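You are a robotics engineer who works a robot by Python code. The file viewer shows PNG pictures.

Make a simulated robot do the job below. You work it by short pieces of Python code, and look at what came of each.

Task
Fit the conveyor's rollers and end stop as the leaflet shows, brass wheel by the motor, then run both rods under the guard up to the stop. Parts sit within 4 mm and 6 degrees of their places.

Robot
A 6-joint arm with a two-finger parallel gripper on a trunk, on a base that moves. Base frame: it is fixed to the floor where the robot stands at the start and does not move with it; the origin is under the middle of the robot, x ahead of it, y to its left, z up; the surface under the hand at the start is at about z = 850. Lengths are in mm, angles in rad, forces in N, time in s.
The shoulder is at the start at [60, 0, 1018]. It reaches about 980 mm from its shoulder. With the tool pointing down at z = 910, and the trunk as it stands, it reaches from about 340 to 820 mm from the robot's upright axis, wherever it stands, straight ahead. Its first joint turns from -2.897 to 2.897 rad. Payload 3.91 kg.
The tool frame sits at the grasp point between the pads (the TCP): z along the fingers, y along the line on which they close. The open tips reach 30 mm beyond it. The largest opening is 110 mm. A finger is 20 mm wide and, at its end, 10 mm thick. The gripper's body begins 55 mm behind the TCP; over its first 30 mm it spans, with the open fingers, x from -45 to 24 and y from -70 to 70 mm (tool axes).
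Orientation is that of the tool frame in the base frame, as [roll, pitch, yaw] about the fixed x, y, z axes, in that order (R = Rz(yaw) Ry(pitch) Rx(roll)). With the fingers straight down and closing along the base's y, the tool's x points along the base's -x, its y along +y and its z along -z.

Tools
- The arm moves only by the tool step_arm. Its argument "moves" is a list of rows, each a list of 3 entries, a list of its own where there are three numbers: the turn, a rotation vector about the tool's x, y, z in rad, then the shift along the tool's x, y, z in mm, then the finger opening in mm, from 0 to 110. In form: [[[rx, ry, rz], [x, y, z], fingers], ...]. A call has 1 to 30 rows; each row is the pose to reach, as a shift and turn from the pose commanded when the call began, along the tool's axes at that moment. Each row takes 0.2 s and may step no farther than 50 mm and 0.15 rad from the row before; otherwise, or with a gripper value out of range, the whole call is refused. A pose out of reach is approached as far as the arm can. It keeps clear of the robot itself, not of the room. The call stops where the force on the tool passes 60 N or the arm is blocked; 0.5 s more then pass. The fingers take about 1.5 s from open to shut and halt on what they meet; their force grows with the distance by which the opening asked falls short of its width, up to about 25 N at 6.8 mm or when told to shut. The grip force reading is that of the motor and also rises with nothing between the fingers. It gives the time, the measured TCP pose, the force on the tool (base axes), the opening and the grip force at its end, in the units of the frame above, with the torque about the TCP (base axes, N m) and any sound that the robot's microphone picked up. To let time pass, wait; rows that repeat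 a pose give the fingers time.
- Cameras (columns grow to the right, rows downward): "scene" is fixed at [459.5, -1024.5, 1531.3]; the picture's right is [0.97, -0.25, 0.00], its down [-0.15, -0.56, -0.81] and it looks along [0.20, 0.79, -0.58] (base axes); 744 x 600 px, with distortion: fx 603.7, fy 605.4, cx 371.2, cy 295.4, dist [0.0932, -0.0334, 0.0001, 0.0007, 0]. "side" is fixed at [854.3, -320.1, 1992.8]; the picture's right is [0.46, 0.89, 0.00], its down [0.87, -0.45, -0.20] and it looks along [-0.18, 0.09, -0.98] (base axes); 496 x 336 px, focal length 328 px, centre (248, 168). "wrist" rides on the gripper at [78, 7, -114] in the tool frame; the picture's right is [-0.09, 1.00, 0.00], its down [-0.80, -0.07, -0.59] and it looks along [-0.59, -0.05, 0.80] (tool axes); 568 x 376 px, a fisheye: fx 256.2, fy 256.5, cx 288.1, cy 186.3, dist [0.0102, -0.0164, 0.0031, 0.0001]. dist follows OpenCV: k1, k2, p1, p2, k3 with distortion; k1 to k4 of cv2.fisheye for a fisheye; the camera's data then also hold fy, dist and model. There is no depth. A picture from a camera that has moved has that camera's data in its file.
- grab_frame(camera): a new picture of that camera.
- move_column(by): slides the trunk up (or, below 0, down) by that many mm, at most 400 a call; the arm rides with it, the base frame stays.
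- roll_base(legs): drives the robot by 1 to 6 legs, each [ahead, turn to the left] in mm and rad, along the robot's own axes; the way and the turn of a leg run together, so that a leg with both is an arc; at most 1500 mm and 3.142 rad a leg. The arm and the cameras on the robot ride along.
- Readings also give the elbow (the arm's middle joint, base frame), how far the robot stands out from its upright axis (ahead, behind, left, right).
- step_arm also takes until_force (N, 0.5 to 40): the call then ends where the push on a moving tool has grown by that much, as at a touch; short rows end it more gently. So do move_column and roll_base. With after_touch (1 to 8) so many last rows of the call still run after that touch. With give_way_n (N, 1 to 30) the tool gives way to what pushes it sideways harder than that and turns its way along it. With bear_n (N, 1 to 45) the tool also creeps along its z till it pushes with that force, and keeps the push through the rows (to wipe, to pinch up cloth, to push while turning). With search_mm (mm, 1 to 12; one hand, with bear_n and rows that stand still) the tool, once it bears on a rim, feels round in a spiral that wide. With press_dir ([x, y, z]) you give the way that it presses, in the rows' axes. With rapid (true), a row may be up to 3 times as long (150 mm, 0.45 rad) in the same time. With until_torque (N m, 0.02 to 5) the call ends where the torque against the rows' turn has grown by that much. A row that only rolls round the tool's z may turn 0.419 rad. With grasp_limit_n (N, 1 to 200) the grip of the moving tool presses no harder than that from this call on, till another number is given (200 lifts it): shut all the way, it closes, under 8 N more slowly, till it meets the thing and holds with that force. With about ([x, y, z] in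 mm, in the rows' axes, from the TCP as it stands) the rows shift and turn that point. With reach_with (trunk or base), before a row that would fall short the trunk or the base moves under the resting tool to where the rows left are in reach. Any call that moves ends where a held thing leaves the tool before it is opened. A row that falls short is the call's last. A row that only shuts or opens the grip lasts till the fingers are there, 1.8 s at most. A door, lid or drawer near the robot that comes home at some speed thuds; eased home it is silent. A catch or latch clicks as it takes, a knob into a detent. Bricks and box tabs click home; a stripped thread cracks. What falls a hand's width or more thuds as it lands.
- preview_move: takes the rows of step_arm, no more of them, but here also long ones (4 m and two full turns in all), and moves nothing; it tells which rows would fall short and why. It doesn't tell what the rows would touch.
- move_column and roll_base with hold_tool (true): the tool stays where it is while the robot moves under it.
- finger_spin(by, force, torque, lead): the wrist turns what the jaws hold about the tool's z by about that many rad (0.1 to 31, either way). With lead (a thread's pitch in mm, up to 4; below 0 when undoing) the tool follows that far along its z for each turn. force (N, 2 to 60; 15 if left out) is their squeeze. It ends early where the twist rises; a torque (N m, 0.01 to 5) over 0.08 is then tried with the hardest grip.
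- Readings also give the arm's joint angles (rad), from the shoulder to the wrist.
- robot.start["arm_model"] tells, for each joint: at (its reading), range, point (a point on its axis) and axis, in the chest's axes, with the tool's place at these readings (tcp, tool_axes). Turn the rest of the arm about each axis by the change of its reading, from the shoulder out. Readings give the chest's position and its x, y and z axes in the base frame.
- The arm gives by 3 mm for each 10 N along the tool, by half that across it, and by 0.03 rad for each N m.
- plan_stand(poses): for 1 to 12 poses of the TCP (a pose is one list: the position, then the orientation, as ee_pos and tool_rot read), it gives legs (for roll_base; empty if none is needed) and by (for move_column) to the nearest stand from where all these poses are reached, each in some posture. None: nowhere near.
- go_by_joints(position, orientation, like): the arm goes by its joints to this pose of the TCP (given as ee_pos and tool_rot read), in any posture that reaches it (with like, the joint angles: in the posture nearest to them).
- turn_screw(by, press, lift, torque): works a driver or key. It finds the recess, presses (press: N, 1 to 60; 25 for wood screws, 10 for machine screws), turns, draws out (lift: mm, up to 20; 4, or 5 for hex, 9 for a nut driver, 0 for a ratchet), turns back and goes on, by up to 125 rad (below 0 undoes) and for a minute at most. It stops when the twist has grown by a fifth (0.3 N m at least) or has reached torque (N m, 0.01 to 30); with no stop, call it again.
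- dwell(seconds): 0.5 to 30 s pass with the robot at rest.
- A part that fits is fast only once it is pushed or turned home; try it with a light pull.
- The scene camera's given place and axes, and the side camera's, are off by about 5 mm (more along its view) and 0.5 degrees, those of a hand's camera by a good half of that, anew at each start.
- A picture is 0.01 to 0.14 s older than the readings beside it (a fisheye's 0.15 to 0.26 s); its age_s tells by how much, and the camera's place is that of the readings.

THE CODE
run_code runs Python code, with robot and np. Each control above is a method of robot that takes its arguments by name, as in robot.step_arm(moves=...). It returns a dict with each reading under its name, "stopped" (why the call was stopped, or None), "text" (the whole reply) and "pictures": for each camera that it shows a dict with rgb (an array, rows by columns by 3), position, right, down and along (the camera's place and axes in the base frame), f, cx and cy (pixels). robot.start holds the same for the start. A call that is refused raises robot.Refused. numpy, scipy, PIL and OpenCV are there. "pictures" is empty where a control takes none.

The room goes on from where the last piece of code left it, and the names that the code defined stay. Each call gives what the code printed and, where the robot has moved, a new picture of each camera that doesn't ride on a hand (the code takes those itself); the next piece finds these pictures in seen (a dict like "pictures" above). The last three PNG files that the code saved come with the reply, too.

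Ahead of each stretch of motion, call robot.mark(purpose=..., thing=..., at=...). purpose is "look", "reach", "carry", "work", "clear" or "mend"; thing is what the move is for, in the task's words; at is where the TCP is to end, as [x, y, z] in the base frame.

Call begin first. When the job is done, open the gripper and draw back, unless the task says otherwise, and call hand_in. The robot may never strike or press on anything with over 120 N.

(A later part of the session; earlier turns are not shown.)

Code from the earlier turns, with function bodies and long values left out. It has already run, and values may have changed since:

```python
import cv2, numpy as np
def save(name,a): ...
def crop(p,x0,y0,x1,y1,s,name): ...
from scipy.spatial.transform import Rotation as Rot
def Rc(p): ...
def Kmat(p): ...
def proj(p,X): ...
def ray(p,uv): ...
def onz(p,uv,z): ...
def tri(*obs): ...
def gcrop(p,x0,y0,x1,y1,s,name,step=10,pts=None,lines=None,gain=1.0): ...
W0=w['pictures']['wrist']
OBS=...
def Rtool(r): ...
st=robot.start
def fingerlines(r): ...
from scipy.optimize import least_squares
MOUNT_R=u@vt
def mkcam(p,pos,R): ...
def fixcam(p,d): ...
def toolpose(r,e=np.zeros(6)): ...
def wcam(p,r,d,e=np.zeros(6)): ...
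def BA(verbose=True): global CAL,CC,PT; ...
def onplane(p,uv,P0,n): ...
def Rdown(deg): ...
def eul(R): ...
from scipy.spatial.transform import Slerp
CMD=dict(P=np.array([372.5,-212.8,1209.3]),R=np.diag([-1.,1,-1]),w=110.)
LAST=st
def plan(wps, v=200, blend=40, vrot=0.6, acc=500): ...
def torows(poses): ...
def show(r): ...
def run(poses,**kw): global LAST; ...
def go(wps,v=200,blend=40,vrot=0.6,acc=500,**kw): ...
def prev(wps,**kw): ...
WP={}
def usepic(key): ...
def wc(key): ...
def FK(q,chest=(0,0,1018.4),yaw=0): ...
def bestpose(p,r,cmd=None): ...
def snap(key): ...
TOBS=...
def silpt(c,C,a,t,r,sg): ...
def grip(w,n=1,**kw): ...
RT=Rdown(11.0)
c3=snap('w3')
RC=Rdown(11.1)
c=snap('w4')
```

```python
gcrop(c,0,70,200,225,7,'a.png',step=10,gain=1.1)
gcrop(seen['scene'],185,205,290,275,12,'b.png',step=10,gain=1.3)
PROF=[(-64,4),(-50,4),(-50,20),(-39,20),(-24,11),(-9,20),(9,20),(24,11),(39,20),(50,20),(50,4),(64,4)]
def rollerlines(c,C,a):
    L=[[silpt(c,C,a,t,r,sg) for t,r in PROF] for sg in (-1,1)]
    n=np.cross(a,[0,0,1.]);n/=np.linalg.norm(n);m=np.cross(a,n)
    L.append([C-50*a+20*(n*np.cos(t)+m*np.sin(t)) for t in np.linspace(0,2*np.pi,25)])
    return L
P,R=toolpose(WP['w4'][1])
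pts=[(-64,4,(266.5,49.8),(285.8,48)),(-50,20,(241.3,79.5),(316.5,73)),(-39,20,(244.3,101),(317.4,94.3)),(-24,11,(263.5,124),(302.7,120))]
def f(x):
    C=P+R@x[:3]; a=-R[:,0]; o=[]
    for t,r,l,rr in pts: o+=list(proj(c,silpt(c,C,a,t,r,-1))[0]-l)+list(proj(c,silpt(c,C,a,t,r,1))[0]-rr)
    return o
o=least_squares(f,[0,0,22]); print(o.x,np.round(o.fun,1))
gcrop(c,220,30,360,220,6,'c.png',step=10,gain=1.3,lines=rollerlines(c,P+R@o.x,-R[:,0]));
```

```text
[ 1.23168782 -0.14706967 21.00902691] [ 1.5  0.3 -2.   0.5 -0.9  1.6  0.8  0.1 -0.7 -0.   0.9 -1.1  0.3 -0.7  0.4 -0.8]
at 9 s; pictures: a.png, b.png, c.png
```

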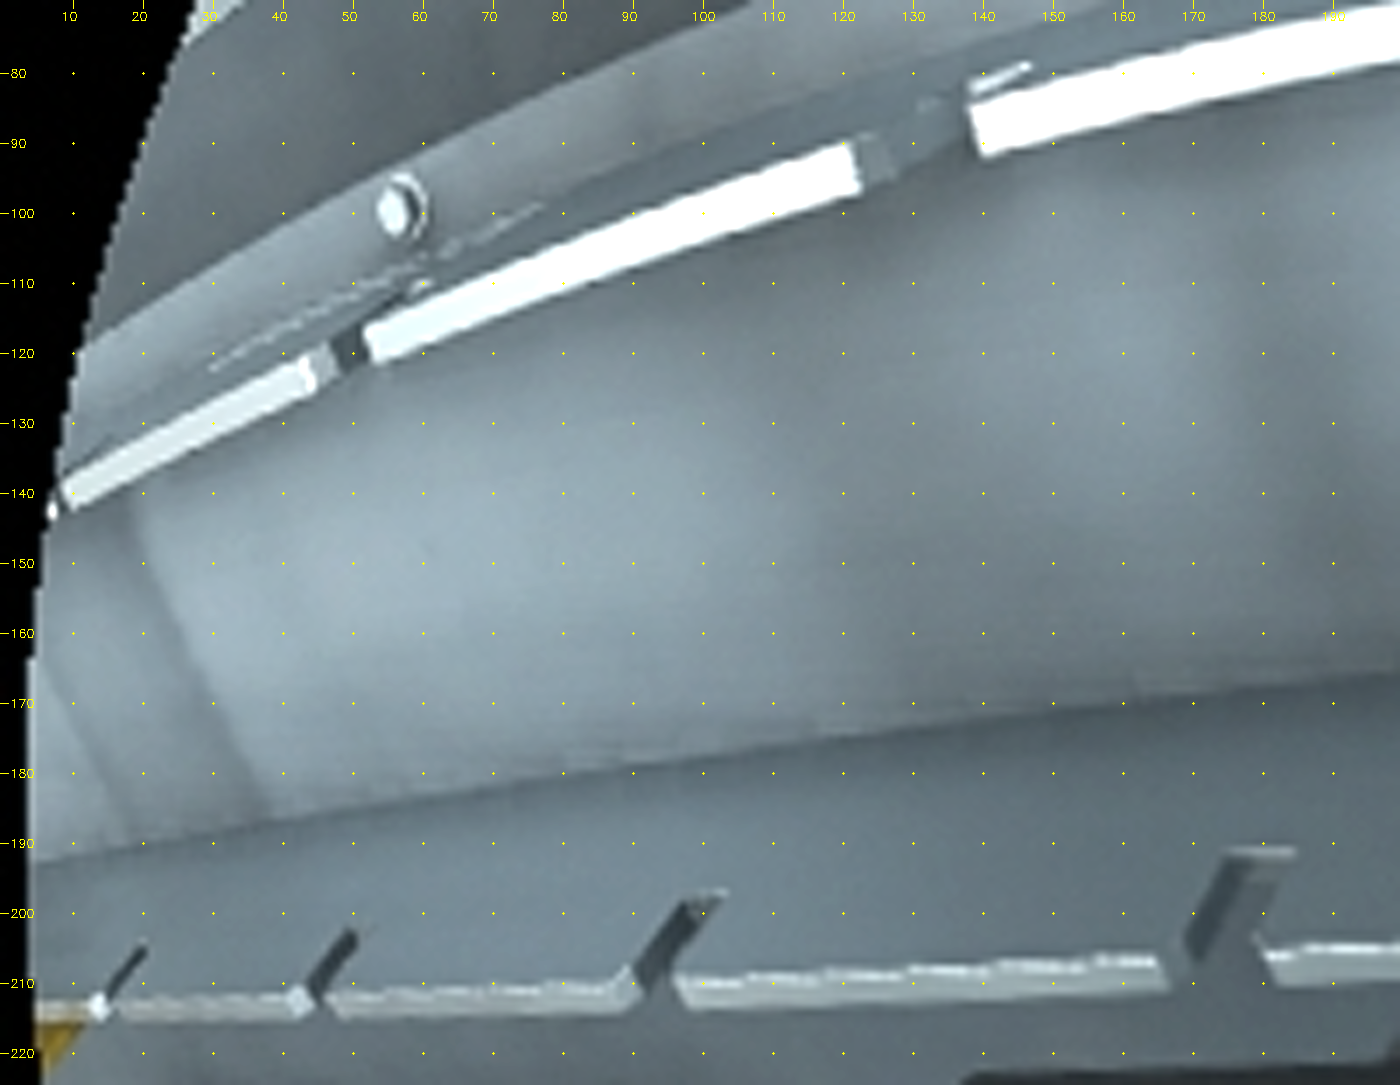

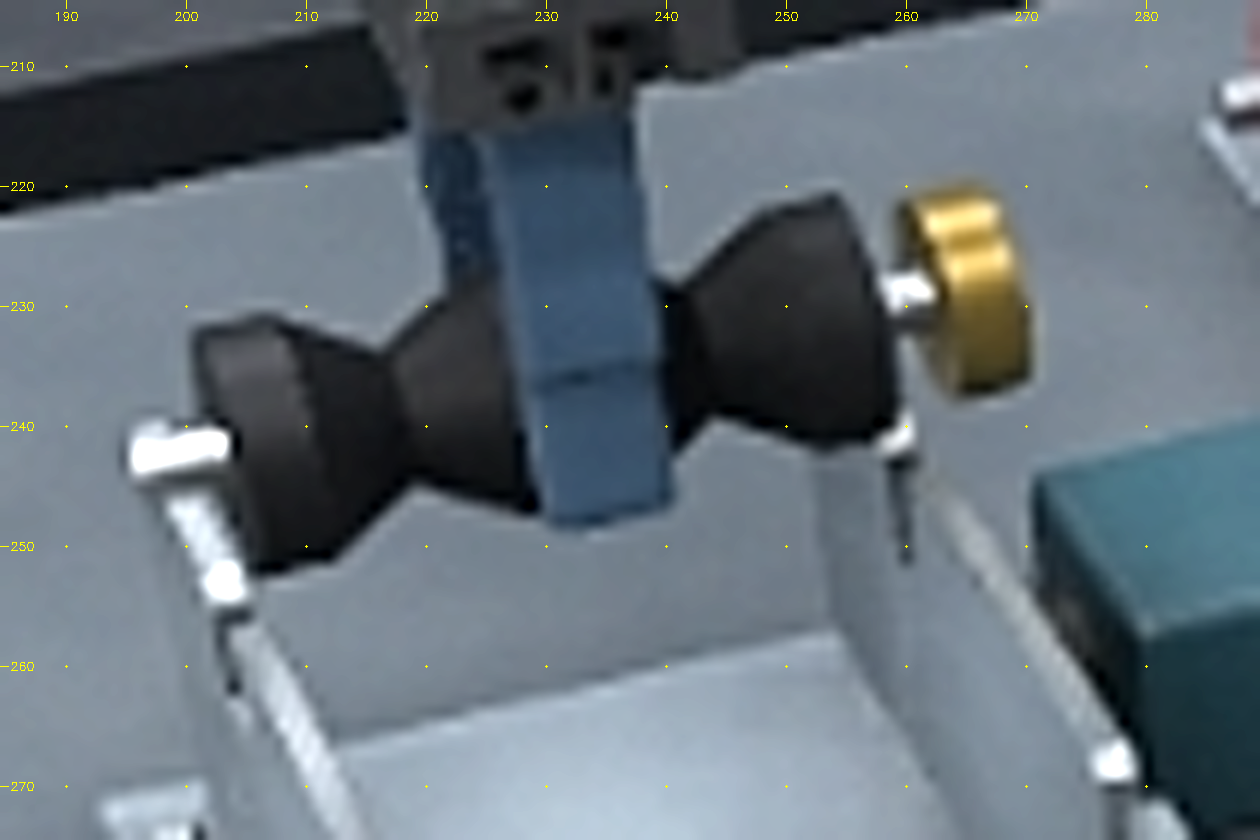

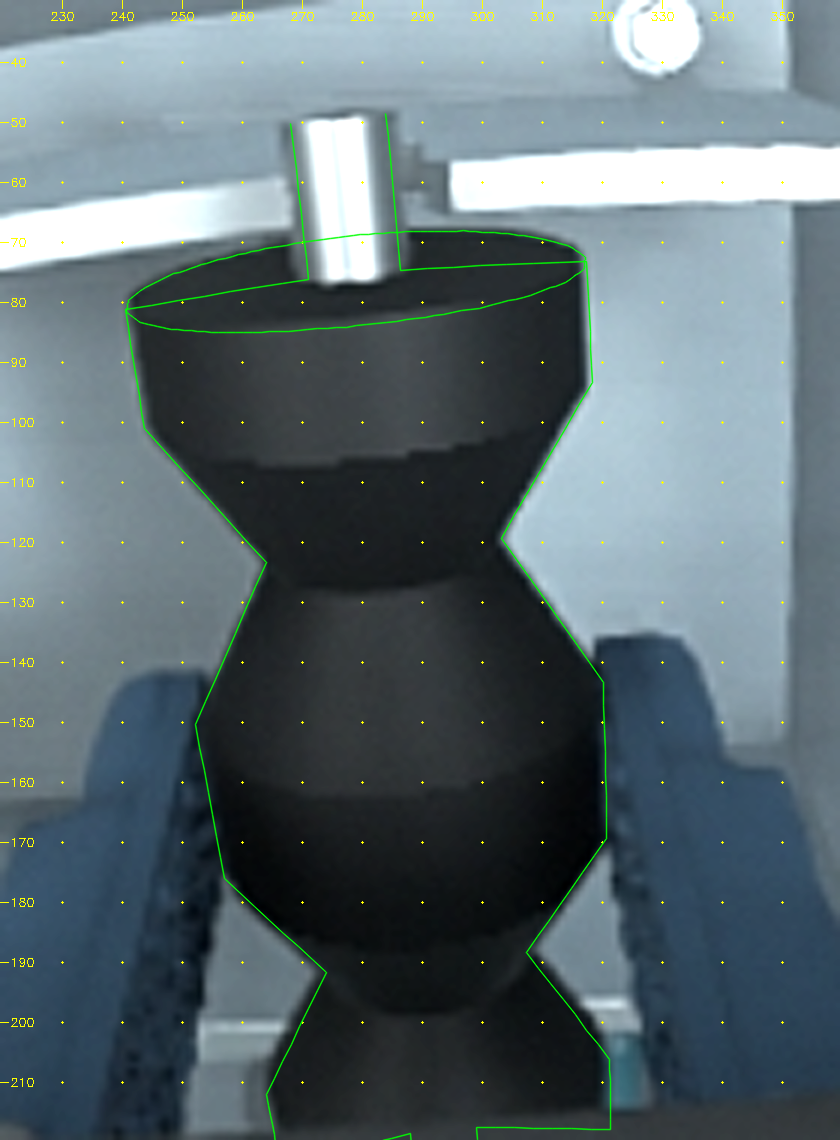

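```python
usepic('w4')
for k,uv in dict(N0=(376.2,58.7),N2=(130.3,91),N3=(47.7,121),F2=(173,208),F3=(92.3,211.7),F4=(44,213),F5=(14.7,213.4),F0=(366.6,194.5)).items(): OBS[k]['w4']=uv
OBS['plate0']=dict(sc=(193,271.5),w0=(430.6,65.6),w4=(350.8,26.4))
TOBS+=[('sc','w4',(10,-29,30),(230.5,248.7)),('sc','w4',(-10,-29,30),(240.7,246.8))]
BA(False)
for k in PT:
    if k[0] in 'NFKRp': print(k,PT[k].round(1))
def fitframe():
    global S1,EA,ES,ANG,PITCH,HW,ZR
    def f(x):
        ea=np.array([np.cos(x[2]),np.sin(x[2])]); es=np.array([ea[1],-ea[0]])
        return np.concatenate([x[:2]+es*x[3]*i+ea*sg*x[4]-PT[n+str(i+1)][:2] for i in range(5) for n,sg in (('N',-1),('F',1))])
    o=least_squares(f,[455,22,0.19,110,55]); x=o.x; ANG=np.degrees(x[2]);PITCH=x[3];HW=x[4];ZR=PT['N1'][2]
    S1=np.array([x[0],x[1],0]); EA=np.array([np.cos(x[2]),np.sin(x[2]),0]); ES=np.array([EA[1],-EA[0],0])
    print(S1,ANG,PITCH,HW,ZR,np.abs(o.fun).max())
fitframe()
def cv(s,a,z): return S1+ES*s+EA*a+[0,0,z]
def tocv(X): return np.array([(X-S1)@ES,(X-S1)@EA,X[2]]).round(1)
c=wc('w4'); P,R=toolpose(WP['w4'][1])
print('tool',tocv(P),'cmd',tocv(CMD['P']))
for uv in [(294.6,56.3),(295,64.8),(376.4,54.3),(376.2,63.2),(287,53.5),(289.5,54),(120.7,90),(122.5,97),(138,84.5),(139.8,92),(164.5,206.3),(166.7,210.8),(179.7,205.3),(182,210.2),(260,199.7),(260,205.5)]: print(uv,tocv(onz(c,uv,ZR)))
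for uv in [(174.5,191),(184.5,191),(168.7,203.5),(178.5,203)]: print('slot',uv,tocv(onplane(c,uv,cv(0,HW-3,0),EA)))
o=least_squares(f,[0,0,22]); print(o.x,tocv(P+R@o.x))
for uv in [(279,75.4),(276,48.8)]: print(tocv(onz(c,uv,P[2]-21.5)))
```

```text
cost 52.09574026854534 353 171
[[-3.2 -0.9  2.9  2.8 -2.3 -6. ]
 [ 4.8 -1.2  4.3  1.1 -5.7 -1.2]
 [ 0.1  2.5  0.6 -3.6 -0.4  0. ]]
[[1.8 1.4 2.  1.3 1.5 1.9]
 [3.7 2.9 2.1 2.6 3.1 1.8]
 [0.4 0.3 0.4 1.9 1.5 1.5]]
w0 [ 0.2 -0.2 -0.7 -0.6  0.2  0.6]
w1 [-0.   0.   0.   0.9  0.2 -0.6]
w2 [ 0.4  0.2  0.4  0.  -0.  -0.2]
w4 [-0.6 -0.2  0.2 -0.2  0.  -0.1]
N0 [389.9  71.6 918.3]
N1 [401.2  12.1 918.2]
N2 [422.3 -96.3 918.1]
N3 [ 443.1 -204.7  918.2]
N4 [ 463.9 -312.   918.2]
N5 [ 485.6 -420.1  918.2]
NS [ 512.1 -558.6  918.2]
NE [ 519.  -595.8  918.3]
F0 [497.7  92.2 918.3]
F1 [508.8  32.6 918.2]
F2 [530.5 -75.9 918.1]
F3 [ 551.  -183.5  918.1]
F4 [ 571.5 -291.4  918.2]
F5 [ 592.2 -399.   918.1]
FS [ 620.4 -537.3  918.2]
FE [ 627.3 -574.6  918.3]
K0n [630.7 -13.2 876.7]
R1n [619.6  44.5 876.7]
R2n [608.5 102.7 876.7]
R3n [597.3 160.8 876.8]
R4n [586.1 219.3 876.7]
R1f [745.8  67.5 876.7]
R2f [733.9 126.3 876.7]
R3f [722.9 185.8 876.7]
R4f [711.3 244.6 876.7]
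plate0 [370.7  66.9 852.6]
[455.20745529  22.07529049   0.        ] 10.95682911549312 109.95089528791262 54.77518260672269 918.2446636581027 0.6281879189258461
tool [  0.7  -0.  967.6] cmd [ -0.6  -0.3 968. ]
(294.6, 56.3) [ -8.9 -57.1 918.2]
(295, 64.8) [ -8.7 -51.6 918.2]
(376.4, 54.3) [-61.  -57.  918.2]
(376.2, 63.2) [-61.  -51.  918.2]
(287, 53.5) [ -4.4 -59.3 918.2]
(289.5, 54) [ -5.9 -58.8 918.2]
(120.7, 90) [117.9 -56.9 918.2]
(122.5, 97) [118.2 -51.3 918.2]
(138, 84.5) [101.3 -57.1 918.2]
(139.8, 92) [101.5 -51.3 918.2]
(164.5, 206.3) [118.3  53.2 918.2]
(166.7, 210.8) [118.2  58.6 918.2]
(179.7, 205.3) [102.   53.  918.2]
(182, 210.2) [101.9  58.8 918.2]
(260, 199.7) [ 28.3  52.5 918.2]
(260, 205.5) [ 29.3  58.7 918.2]
slot (174.5, 191) [115.   51.8 897.4]
slot (184.5, 191) [103.4  51.8 898.7]
slot (168.7, 203.5) [113.9  51.8 916.3]
slot (178.5, 203) [103.4  51.8 916.4]
[ 1.34421011 -0.06608854 20.77616154] [  0.7  -1.4 946.9]
[  0.5 -51.1 946.1]
[  0.6 -65.5 946.1]
at 9 s; pictures: none, as the robot has not moved
```

```python
Q=CMD['P']+EA*1.7-ES*0.9
r=go([([Q[0],Q[1],963],None,None),([Q[0],Q[1],922],None,None)],v=25,blend=1,until_force=5)
c=snap('w5')
print(tocv(toolpose(WP['w5'][1])[0]))
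gcrop(c,180,10,400,230,4,'a.png',step=10,gain=1.2)
gcrop(robot.grab_frame(camera='scene')['pictures']['scene'],185,215,310,295,10,'b.png',step=10,gain=1.3);
```

```text
{'stopped': "stopped in row 10: the force on the tool changed by as much as was asked; the commanded pose now lies on the row's line, as far along as the tool got", 'clock': 11.9, 'ee_pos': [458.0, 23.4, 923.5], 'tool_rot': [3.138, -0.004, -2.951], 'force': [-0.4, -0.2, -2.1], 'ft_torque': [-0.03, -0.04, -0.01], 'width': 39.6, 'grasp_force': 24.6, 'joint angles': [-0.058, 0.257, 0.0, 2.211, 0.002, 0.677, -0.133]}
  > joints allow a turn about the tool's z of: [3.142, -2.793]
  > stopped in row 10: the force on the tool changed by as much as was asked; the commanded pose now lies on the row's line, as far along as the tool got
[ -0.    2.3 923.6]
at 12 s; pictures: scene, side, a.png, b.png
```

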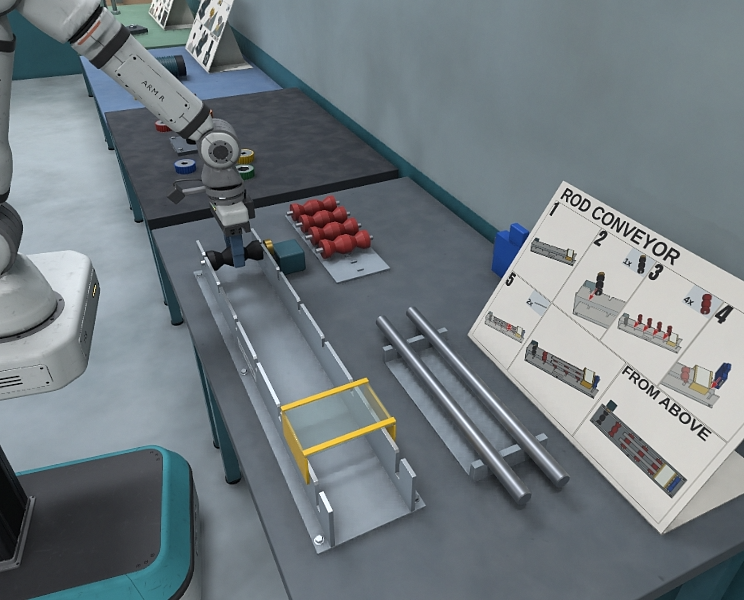

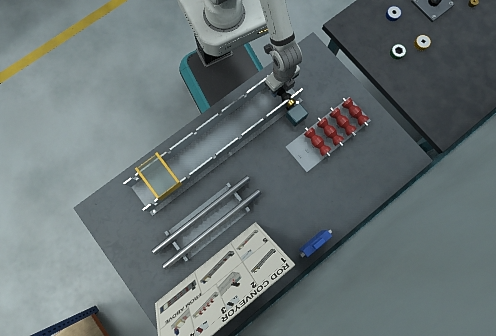

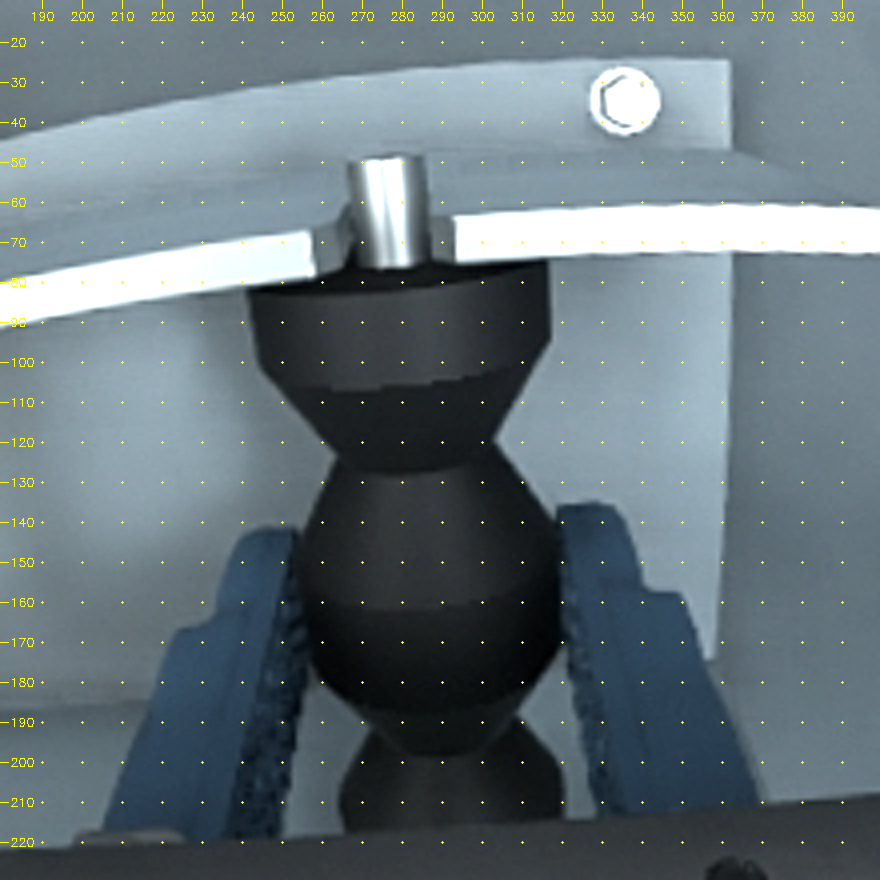

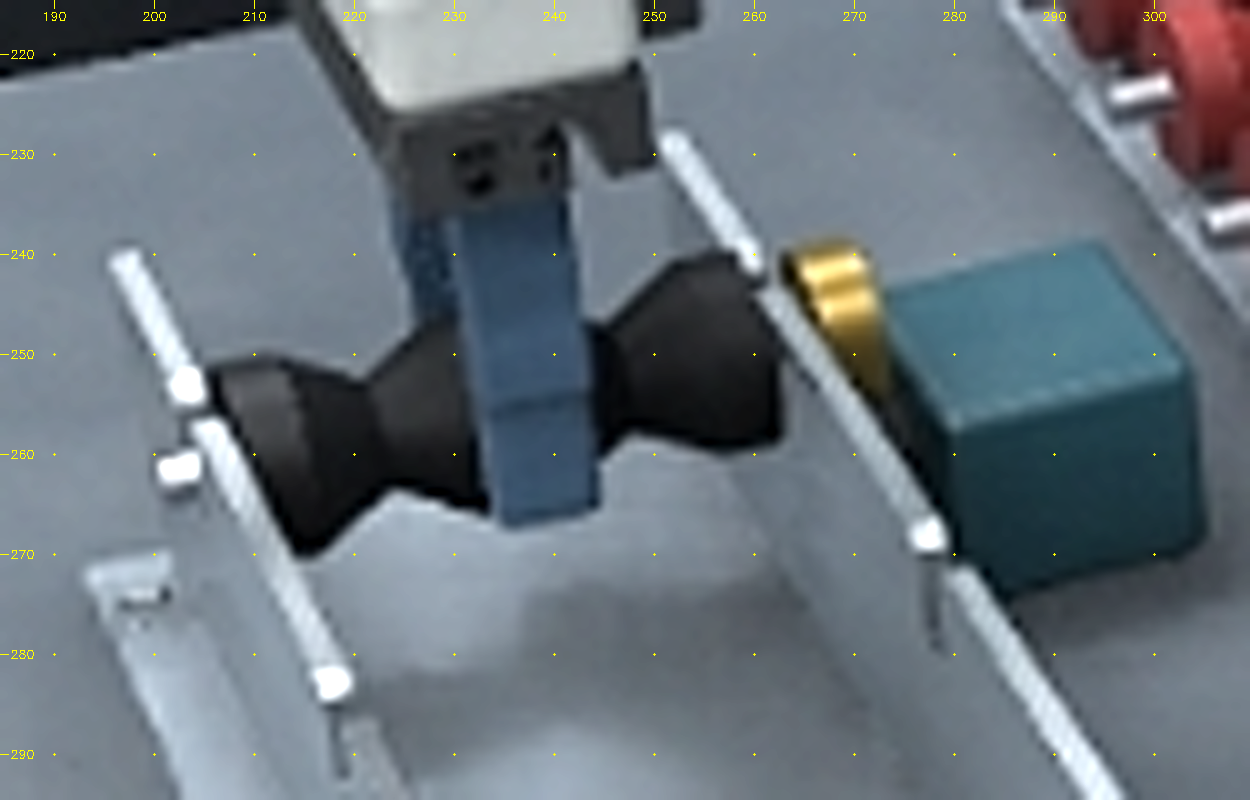

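```python
CMD['P']=np.array([Q[0],Q[1],923.8]); CMD['R']=RC
def run(poses,**kw):
    global LAST
    for i in range(0,len(poses),30):
        ch=poses[i:i+30]
        r=robot.step_arm(moves=torows(ch),**kw); LAST=r
        if r['stopped']:
            M=np.array(r['ee_pos']); al=[(CMD['P'],CMD['R'],CMD['w'])]+ch; best=None
            for (A,RA,wa),(B,RB,wb) in zip(al[:-1],al[1:]):
                t=np.clip((M-A)@(B-A)/max((B-A)@(B-A),1e-9),0,1); X=A+t*(B-A); d=np.linalg.norm(X-M)
                if best is None or d<best[0]: best=(d,X,Slerp([0,1],Rot.from_matrix(np.array([RA,RB])))(t).as_matrix(),wb)
            _,CMD['P'],CMD['R'],CMD['w']=best; show(r); return r
        CMD['P'],CMD['R'],CMD['w']=ch[-1]
    show(r); print('  off',(np.array(r['ee_pos'])-CMD['P']).round(1),Rot.from_matrix(Rtool(r)@CMD['R'].T).as_rotvec().round(4))
    return r
SIL={'K':[((256.8,64),(307.7,60.5)),((258.7,78.5),(308.4,74.5)),((271.5,94),(298.5,91.7))],
'R1':[((332.8,58),(383,60)),((333.7,72.5),(382.3,74)),((344.7,89),(371.3,90.5))],
'R2':[((402.3,57.7),(447.5,65.5)),((402,71.5),(446,78.5)),((411,89),(434.5,92.7))],
'R3':[((458,62.5),(495.7,73)),((456.8,75),(494.3,84)),((463.6,92),(483.5,97))],
'R4':[((500.3,69.5),(532,81)),((498.7,80),(530,91)),((503.7,97),(520.5,102))]}
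c=CC['w1']
for k,v in SIL.items():
    def g(x):
        o=[]
        for (t,r),(l,rr) in zip([(-50,20),(-39,20),(-24,11)],v):
            C=np.array([x[0],x[1],875]); o+=list(proj(c,silpt(c,C,EA,t,r,-1))[0]-l)+list(proj(c,silpt(c,C,EA,t,r,1))[0]-rr)
        return o
    o=least_squares(g,[680,100]); print(k,o.x.round(1),np.abs(o.fun).max().round(1))
def up(P,z): return np.array([P[0],P[1],z])
G=[np.array([693.1,-1.0,897])+i*60*np.array([-np.sin(np.radians(10.95)),np.cos(np.radians(10.95)),0]) for i in range(5)]
print(np.round(G,1))
robot.mark(purpose='clear',thing='black drive roller with the brass wheel',at=list(up(CMD['P'],985)))
grip(54)
robot.mark(purpose='reach',thing='first red roller',at=list(G[1]))
r=go([(up(CMD['P'],1000),None,None),(up(G[1],995),RT,None),(up(G[1],945),RT,None)],blend=[40,40],v=200)
c=snap('w6')
gcrop(c,200,20,500,220,4,'a.png',step=10,gain=1.2,lines=sum([rollerlines(c,up(g_,875),EA) for g_ in G[1:]],[]));
```

```text
K [694.4  -1.2] 1.0
R1 [683.6  57.5] 0.7
R2 [672.2 116.7] 1.0
R3 [660.6 175.3] 1.1
R4 [649.  234.6] 1.8
[[693.1  -1.  897. ]
 [681.7  57.9 897. ]
 [670.3 116.8 897. ]
 [658.9 175.7 897. ]
 [647.5 234.6 897. ]]
{'stopped': None, 'clock': 12.5, 'ee_pos': [458.2, 23.5, 923.3], 'tool_rot': [3.138, -0.004, -2.951], 'force': [0.6, 0.9, -0.4], 'ft_torque': [0.01, -0.01, -0.01], 'width': 54.0, 'grasp_force': 0.1, 'joint angles': [-0.058, 0.258, 0.0, 2.21, 0.002, 0.677, -0.133]}
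  > mean force: [-0.24, 0.23, -1.16]
  > joints allow a turn about the tool's z of: [3.142, -2.793]
  off [ 1.9 -0.3 -0.5] [ 0.0028  0.0046 -0.0031]
{'stopped': None, 'clock': 15.2, 'ee_pos': [683.2, 57.6, 944.7], 'tool_rot': [3.138, -0.004, -2.951], 'force': [0.0, 0.5, -0.4], 'ft_torque': [0.0, 0.01, -0.01], 'width': 54.0, 'grasp_force': 0.1, 'joint angles': [-0.093, 0.696, 0.0, 1.393, 0.002, 1.056, -0.098]}
  > joints allow a turn about the tool's z of: [2.967, -2.793]
  off [ 1.5 -0.3 -0.3] [ 0.0028  0.0046 -0.0014]
at 15 s; pictures: scene, side, a.png
```

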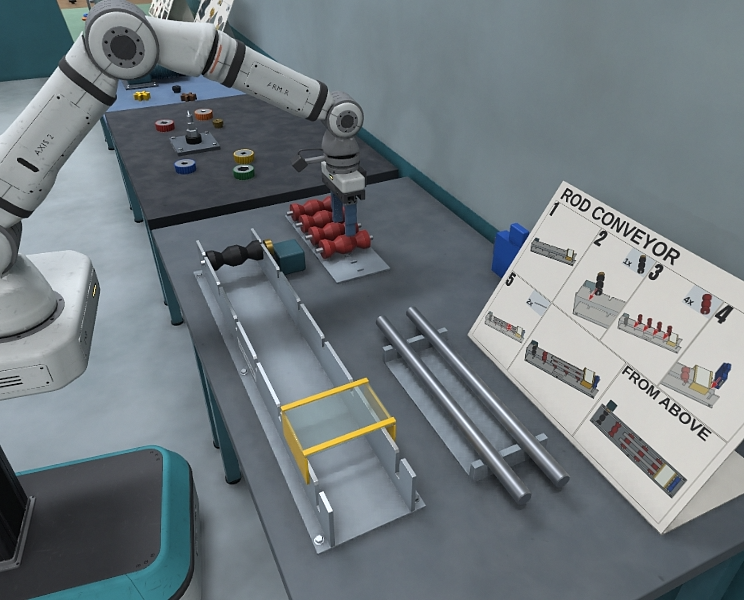

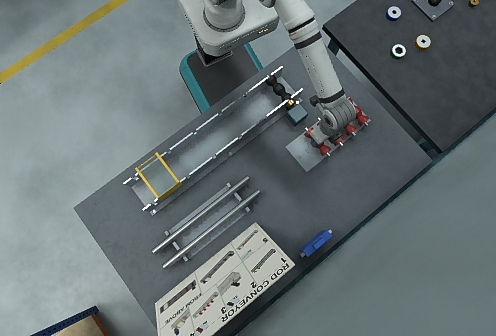

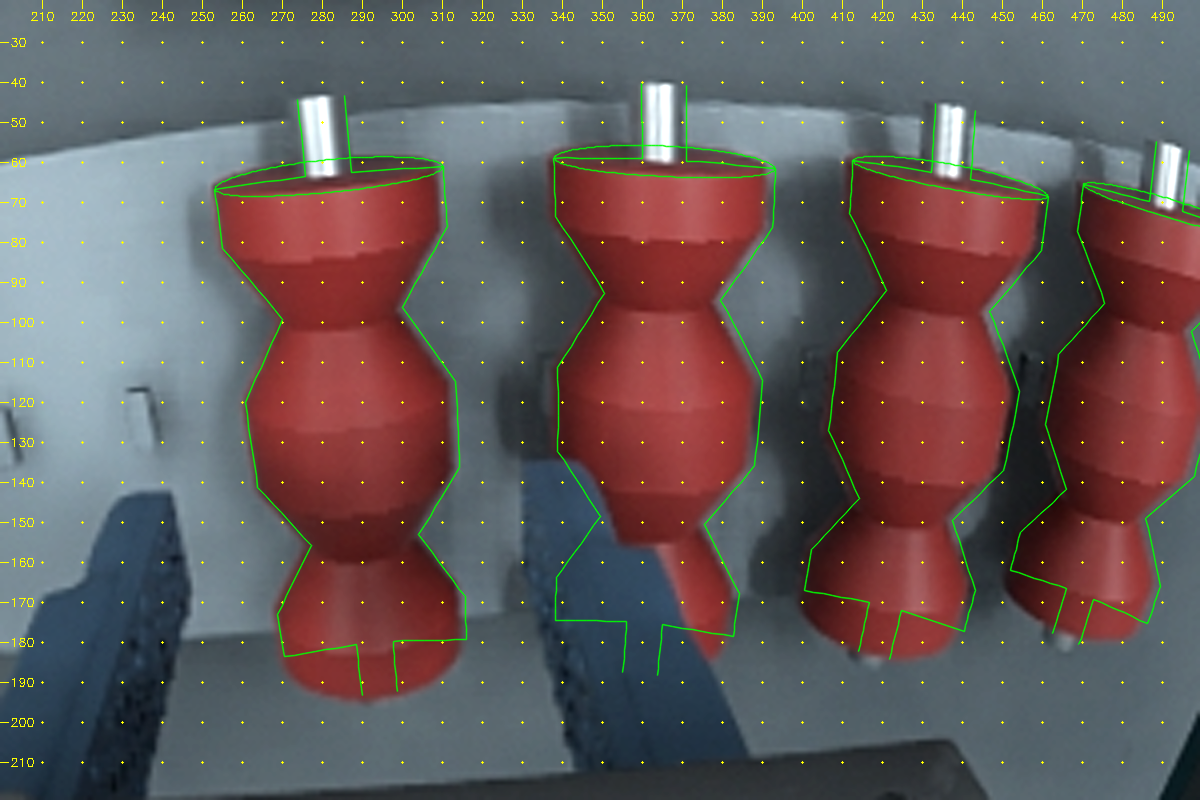

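```python
print(tocv(onz(wc('w5'),(279,76.6),ZR)),tocv(onz(wc('w5'),(279.5,82.7),922.7)))
PROF=[(-64,5),(-50,5),(-50,20),(-39,20),(-24,11),(-9,20),(9,20),(24,11),(39,20),(50,20),(50,5),(64,5)]
CMD['R']=Rot.from_rotvec([0.003,0.004,-0.0015]).as_matrix()@CMD['R']
RT=RC=Rdown(10.96)
def slotlines(i):
    s=i*PITCH; L=[]
    for a0,a1 in ((-57.3,-51.6),(52.6,58.5)):
        for sg in (-1,1): L.append([cv(s-.3+sg*50,a0,ZR),cv(s-.3+sg*8.4,a0,ZR),cv(s-.3+sg*8.4,a1,ZR),cv(s-.3+sg*50,a1,ZR)])
    return L
def hoverpic(key,i,name='a.png'):
    c=snap(key); P,R=toolpose(WP[key][1]); C=P+R@[1.3,-0.1,21]
    print('tool',tocv(P),'cmd',tocv(CMD['P']),'roller if held like the black one',tocv(C))
    gcrop(c,200,30,370,220,6,name,step=10,gain=1.0,lines=rollerlines(c,C,-R[:,0])+slotlines(i)); return c
r=go([(G[1],RT,None)],v=90,acc=300)
grip(25)
robot.mark(purpose='carry',thing='first red roller',at=list(cv(PITCH-1,1,924)))
H=cv(PITCH-1.0,1.0,968)
r=go([(up(G[1],1005),RT,None),(up(H,1010),RC,None),(H,RC,None)],blend=[55,35],v=190)
c=hoverpic('w7',1)
```

```text
[ -0.9 -51.4 918.2] [ -1.1 -49.4 922.7]
{'stopped': None, 'clock': 16.5, 'ee_pos': [683.9, 56.9, 898.1], 'tool_rot': [-3.141, 0.003, -2.951], 'force': [-0.1, 0.2, -0.4], 'ft_torque': [0.01, 0.01, 0.03], 'width': 54.0, 'grasp_force': 0.1, 'joint angles': [-0.091, 0.75, 0.0, 1.431, -0.002, 0.956, -0.098]}
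  > joints allow a turn about the tool's z of: [2.967, -2.793]
  off [ 2.2 -1.   1.1] [-0.     -0.0031 -0.0007]
{'stopped': None, 'clock': 17.3, 'ee_pos': [684.0, 56.9, 897.6], 'tool_rot': [-3.141, 0.003, -2.951], 'force': [-0.1, 0.6, 0.5], 'ft_torque': [0.01, 0.02, 0.02], 'width': 39.1, 'grasp_force': 24.8, 'joint angles': [-0.091, 0.75, 0.0, 1.431, -0.002, 0.956, -0.098]}
  > mean force: [0.13, 0.1, 0.26]
  > joints allow a turn about the tool's z of: [2.967, -2.793]
  off [ 2.3 -1.   0.6] [-0.     -0.0031 -0.0007]
{'stopped': None, 'clock': 20.2, 'ee_pos': [478.1, -86.0, 966.6], 'tool_rot': [-3.141, 0.003, -2.951], 'force': [0.7, -0.5, -2.4], 'ft_torque': [0.01, 0.04, 0.01], 'width': 39.1, 'grasp_force': 25.0, 'joint angles': [0.202, 0.237, 0.0, 2.086, 0.0, 0.813, -0.391]}
  > joints allow a turn about the tool's z of: [3.316, -2.618]
  off [ 1.2 -1.3 -1.4] [-0.     -0.0031 -0.0007]
tool [110.2   1.9 967.6] cmd [109.   1. 968.] roller if held like the black one [110.3   0.6 946.6]
at 20 s; pictures: scene, side, a.png
```

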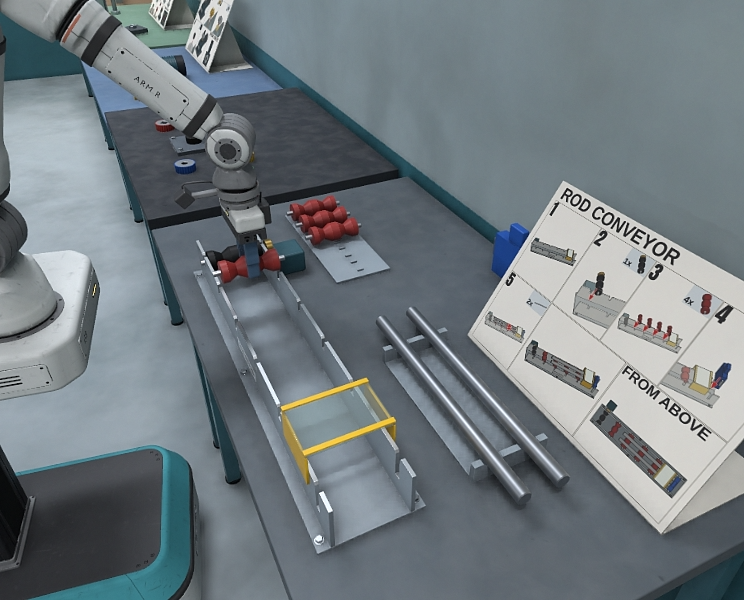

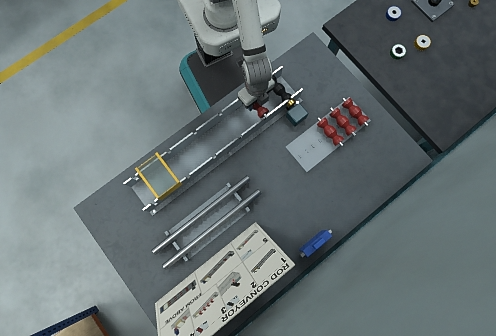

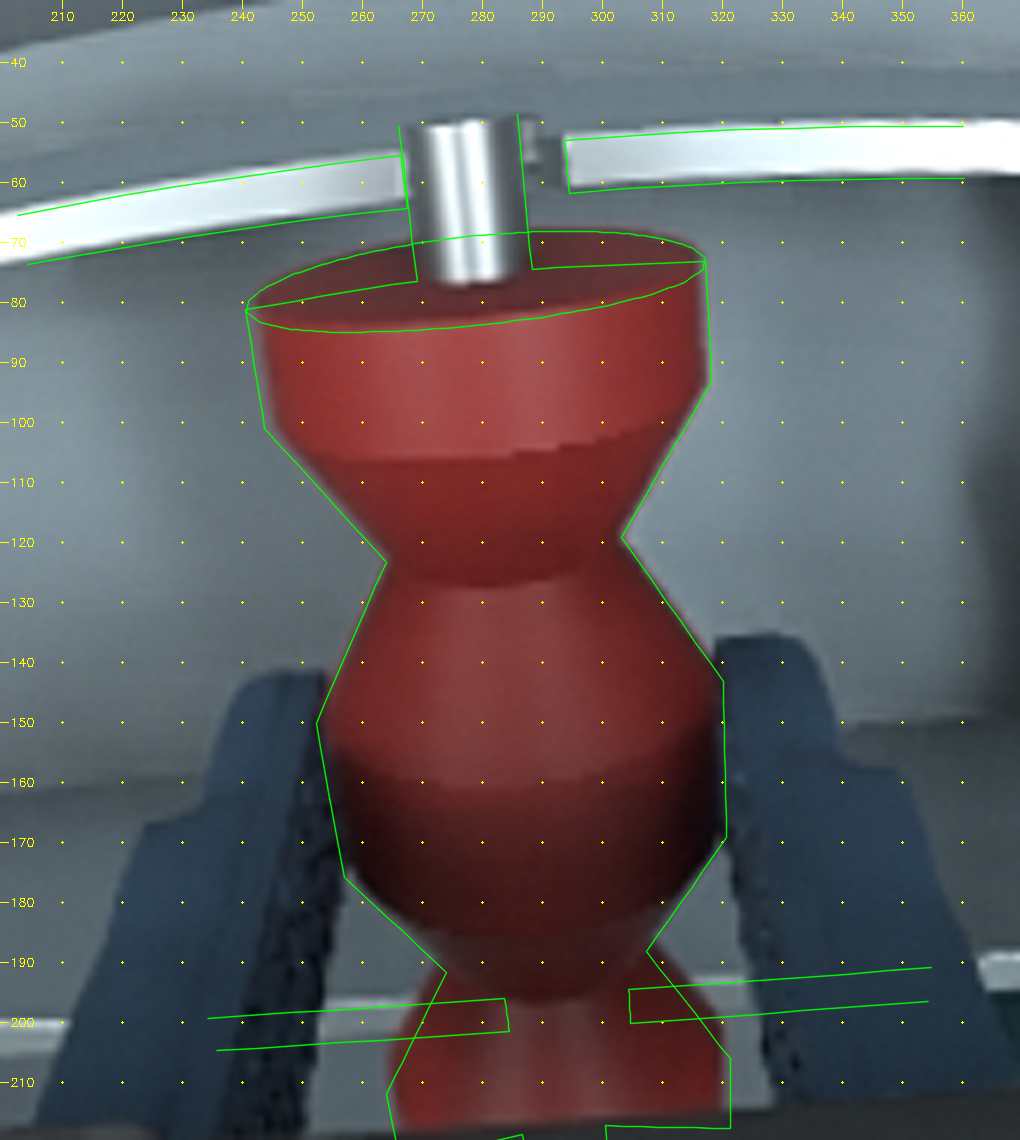

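```python
NM=['','first red roller','second red roller','third red roller','fourth red roller']
def seat(ds,da):
    Q=CMD['P']+EA*da+ES*ds
    r=go([(up(Q,963),None,None),(up(Q,922),None,None)],v=25,blend=1,until_force=4)
    return r['ee_pos'][2]<927.5
def nextroller(i):
    robot.mark(purpose='clear',thing=NM[i-1],at=list(up(CMD['P'],985)))
    grip(54)
    robot.mark(purpose='reach',thing=NM[i],at=list(G[i]))
    r=go([(up(CMD['P'],1000),None,None),(up(G[i],1000),RT,None),(G[i],RT,None)],blend=[40,40],v=200,acc=350)
    assert not r['stopped'] and np.linalg.norm(r['force'])<4
    r=grip(25); assert 37<r['width']<41
def carry(i):
    robot.mark(purpose='carry',thing=NM[i],at=list(cv(i*PITCH-1,1,924)))
    H=cv(i*PITCH-1.3,0.7,968)
    r=go([(up(G[i],1005),RT,None),(up(H,1010),RC,None),(H,RC,None)],blend=[55,35],v=210)
if seat(-0.4,-0.4):
    hoverpic('w8',1,'b.png')
    nextroller(2); carry(2); hoverpic('w9',2)
```

```text
{'stopped': "stopped in row 3: the force on the tool changed by as much as was asked; the commanded pose now lies on the row's line, as far along as the tool got", 'clock': 21.4, 'ee_pos': [478.0, -84.6, 961.8], 'tool_rot': [-3.141, 0.003, -2.951], 'force': [0.1, 0.2, -2.1], 'ft_torque': [0.02, -0.02, 0.03], 'width': 39.1, 'grasp_force': 25.4, 'joint angles': [0.199, 0.244, 0.0, 2.094, -0.002, 0.799, -0.389]}
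  > joints allow a turn about the tool's z of: [3.316, -2.618]
  > stopped in row 3: the force on the tool changed by as much as was asked; the commanded pose now lies on the row's line, as far along as the tool got
at 21 s; pictures: scene, side
```

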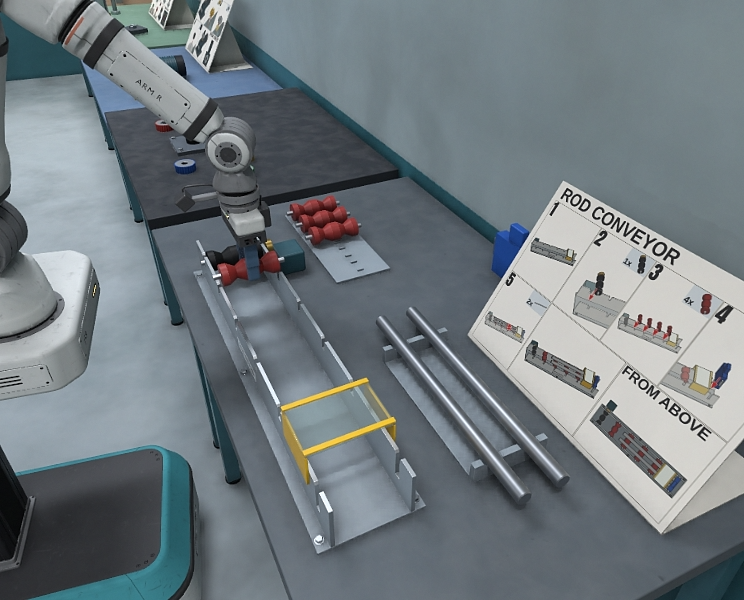

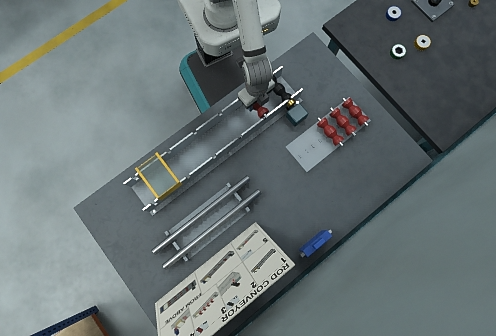

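```python
c=hoverpic('w8',1,'a.png')
P,R=toolpose(WP['w8'][1]); C=P+R@[1.3,-0.1,21.5]
def fx(cam):
    p=robot.grab_frame(camera=cam)['pictures'][cam]; return fixcam(p,CAL[:6] if cam=='scene' else CAL[6:12])
s_=fx('scene')
gcrop(s_,205,245,300,305,14,'b.png',gain=1.2)
gcrop(s_,205,245,300,305,14,'c.png',gain=1.2,lines=rollerlines(s_,C,-R[:,0])+slotlines(1));
```

```text
tool [109.5   1.4 961.9] cmd [108.6   0.6 961.8] roller if held like the black one [109.7   0.1 940.9]
at 21 s; pictures: a.png, b.png, c.png
```

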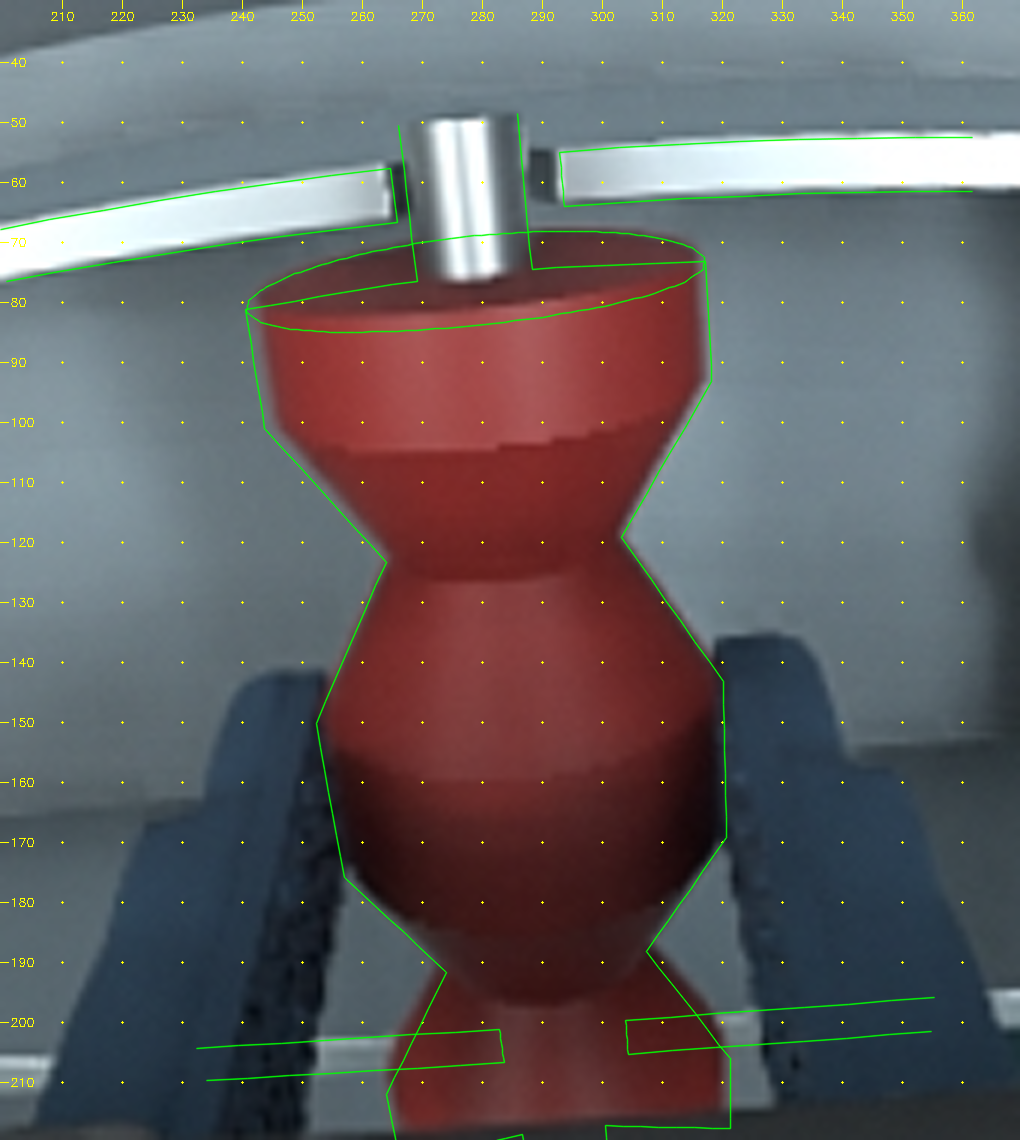

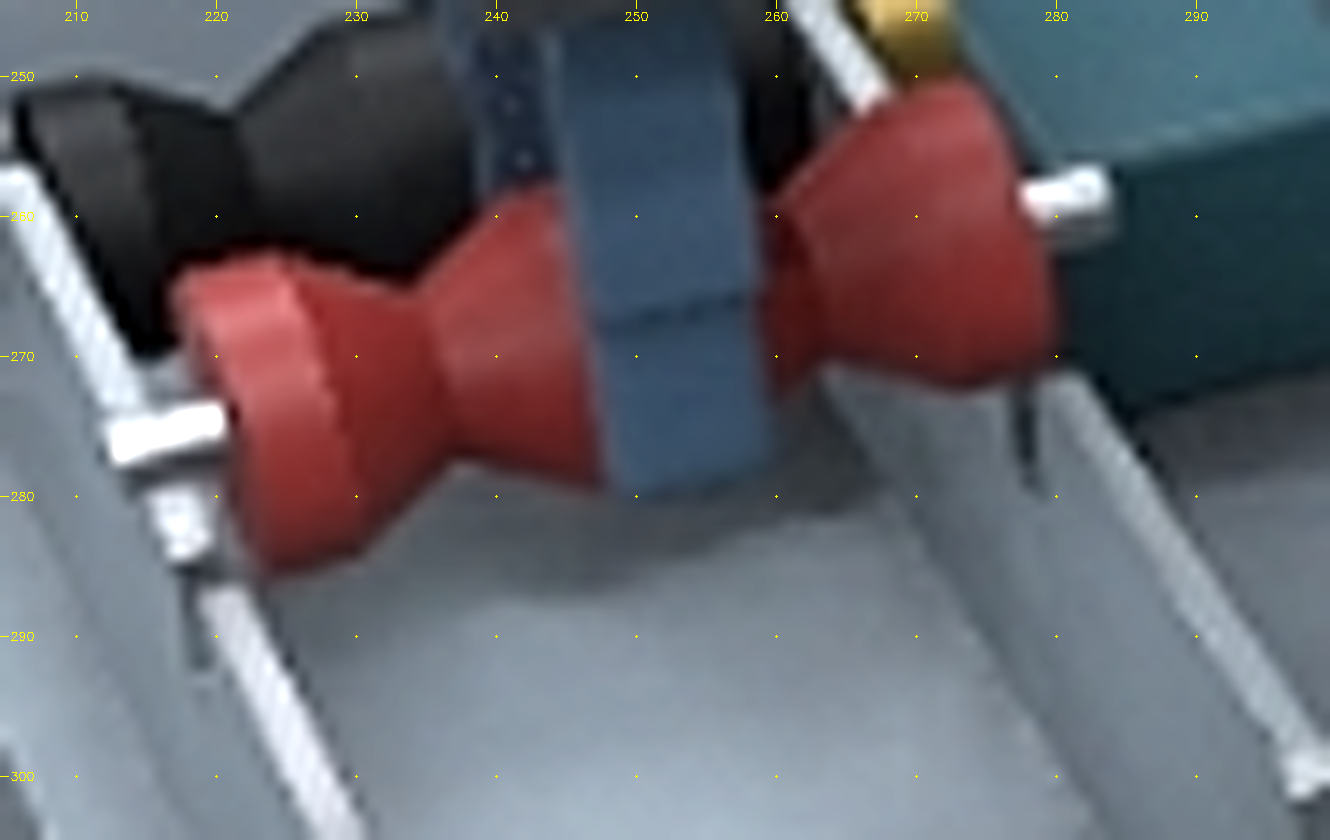

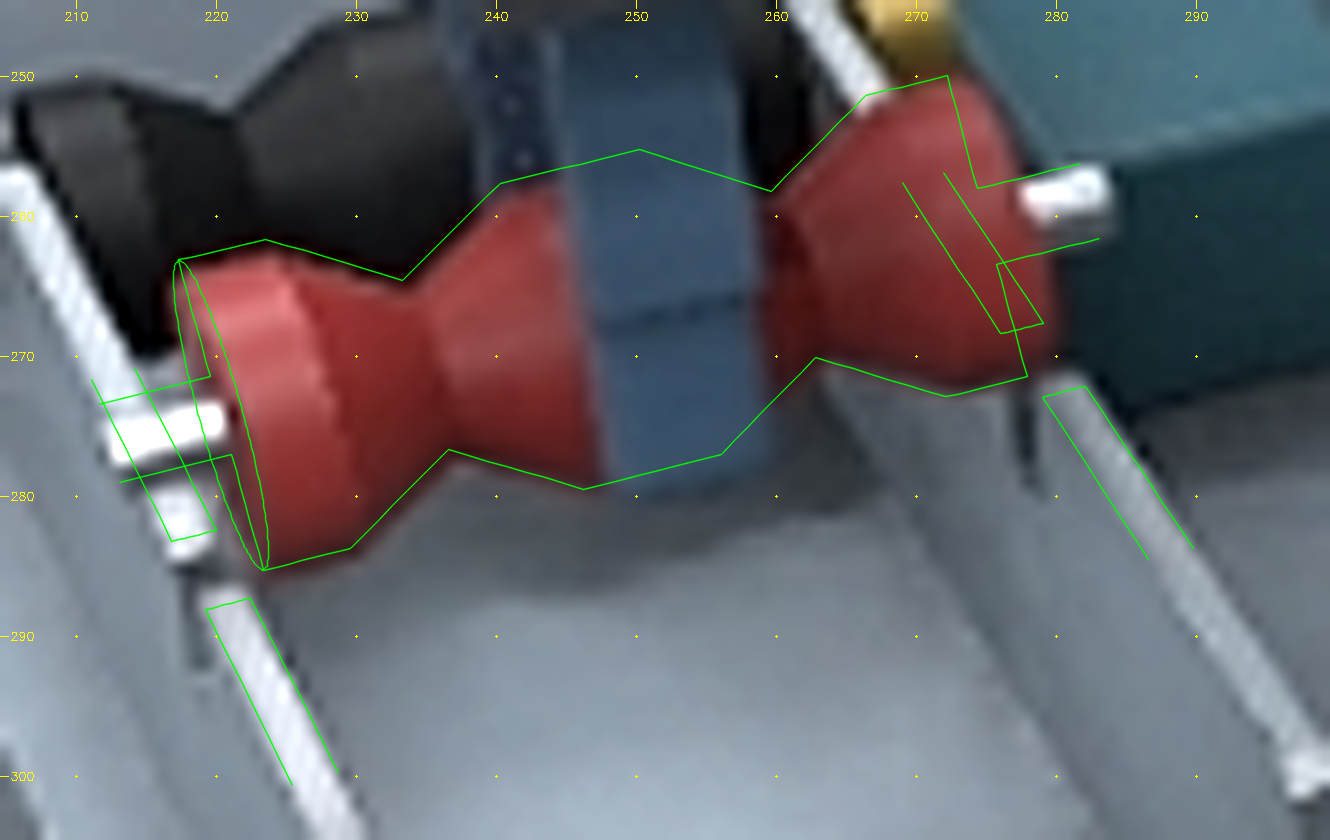

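```python
from scipy.ndimage import map_coordinates, gaussian_filter1d
def edgev(img,u,v,hw=4,du=3,ch=None):
    a=img.astype(float)[:,u-du:u+du+1].mean(1)
    vv=np.arange(v-hw,v+hw,0.05)
    pr=np.stack([map_coordinates(a[:,k],[vv],order=3) for k in range(3)],1)
    g=np.linalg.norm(gaussian_filter1d(pr,10,axis=0,order=1,mode='nearest'),axis=1)
    return round(float(vv[np.argmax(g)]),2)
FE=[('axle end top',276,49.5,-64,5),('face bottom',298,68.5,-50,-16.5),('face top',279,82,-50,20),('flange top',275,105.5,-39,20),('groove',282,127,-24,11),('b0',284,160,-9,20),('far groove',290,197,24,11)]
for n,u,v,t,r in FE: print(n,[edgev(WP[k][0]['rgb'],u,v,hw=3) for k in ('w4','w5','w7','w8')])
c=wc('w8');P,R=toolpose(WP['w8'][1])
obs=np.array([edgev(WP['w8'][0]['rgb'],u,v,hw=3)-edgev(WP['w7'][0]['rgb'],u,v,hw=3) for n,u,v,t,r in FE])
def vs(x):
    M=Rot.from_rotvec([0,x[0],0]).as_matrix()
    return np.array([proj(c,P+R@(np.array([1+x[1],0,22.5+x[2]])+M@[-t,0,-r]))[0,1] for n,u,v,t,r in FE])
o=least_squares(lambda x:vs(x)-vs([0,0,0])-obs,[0,0,0.],loss='soft_l1',f_scale=.2); print(o.x,o.fun.round(2))
for k in ('w4','w7','w8'):
    c=wc(k); i=0 if k=='w4' else 1; out=[]
    for s in (-22,22):
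        for a in (-57.4,-51.6,52,58.5):
            u,v=proj(c,cv(i*PITCH+s,a,ZR))[0]; u=int(round(u)); out.append(tocv(onz(c,(u,edgev(c['rgb'],u,v,hw=2.8,du=1)),ZR))[1])
    print(k,np.array(out))
```

```text
axle end top [49.5, 49.45, 50.2, 49.5]
face bottom [67.55, 65.8, 67.55, 67.6]
face top [82.5, 82.45, 82.6, 80.8]
flange top [106.75, 106.3, 105.8, 104.6]
groove [128.35, 128.2, 127.65, 126.45]
b0 [162.2, 162.1, 160.85, 159.5]
far groove [198.7, 198.65, 196.95, 197.35]
[-0.02399217  0.13604054 -0.1161928 ] [-0.04  0.07  0.02 -0.54  0.18  0.25 -0.21]
w4 [-57.  -51.4  53.2  58.9 -57.  -51.3  54.7  55.6]
w7 [-57.9 -52.6  51.4  57.  -57.8 -52.4  53.3  56.2]
w8 [-57.7 -52.2  52.6  58.  -57.8 -52.1  54.4  56.3]
at 21 s; pictures: none, as the robot has not moved
```

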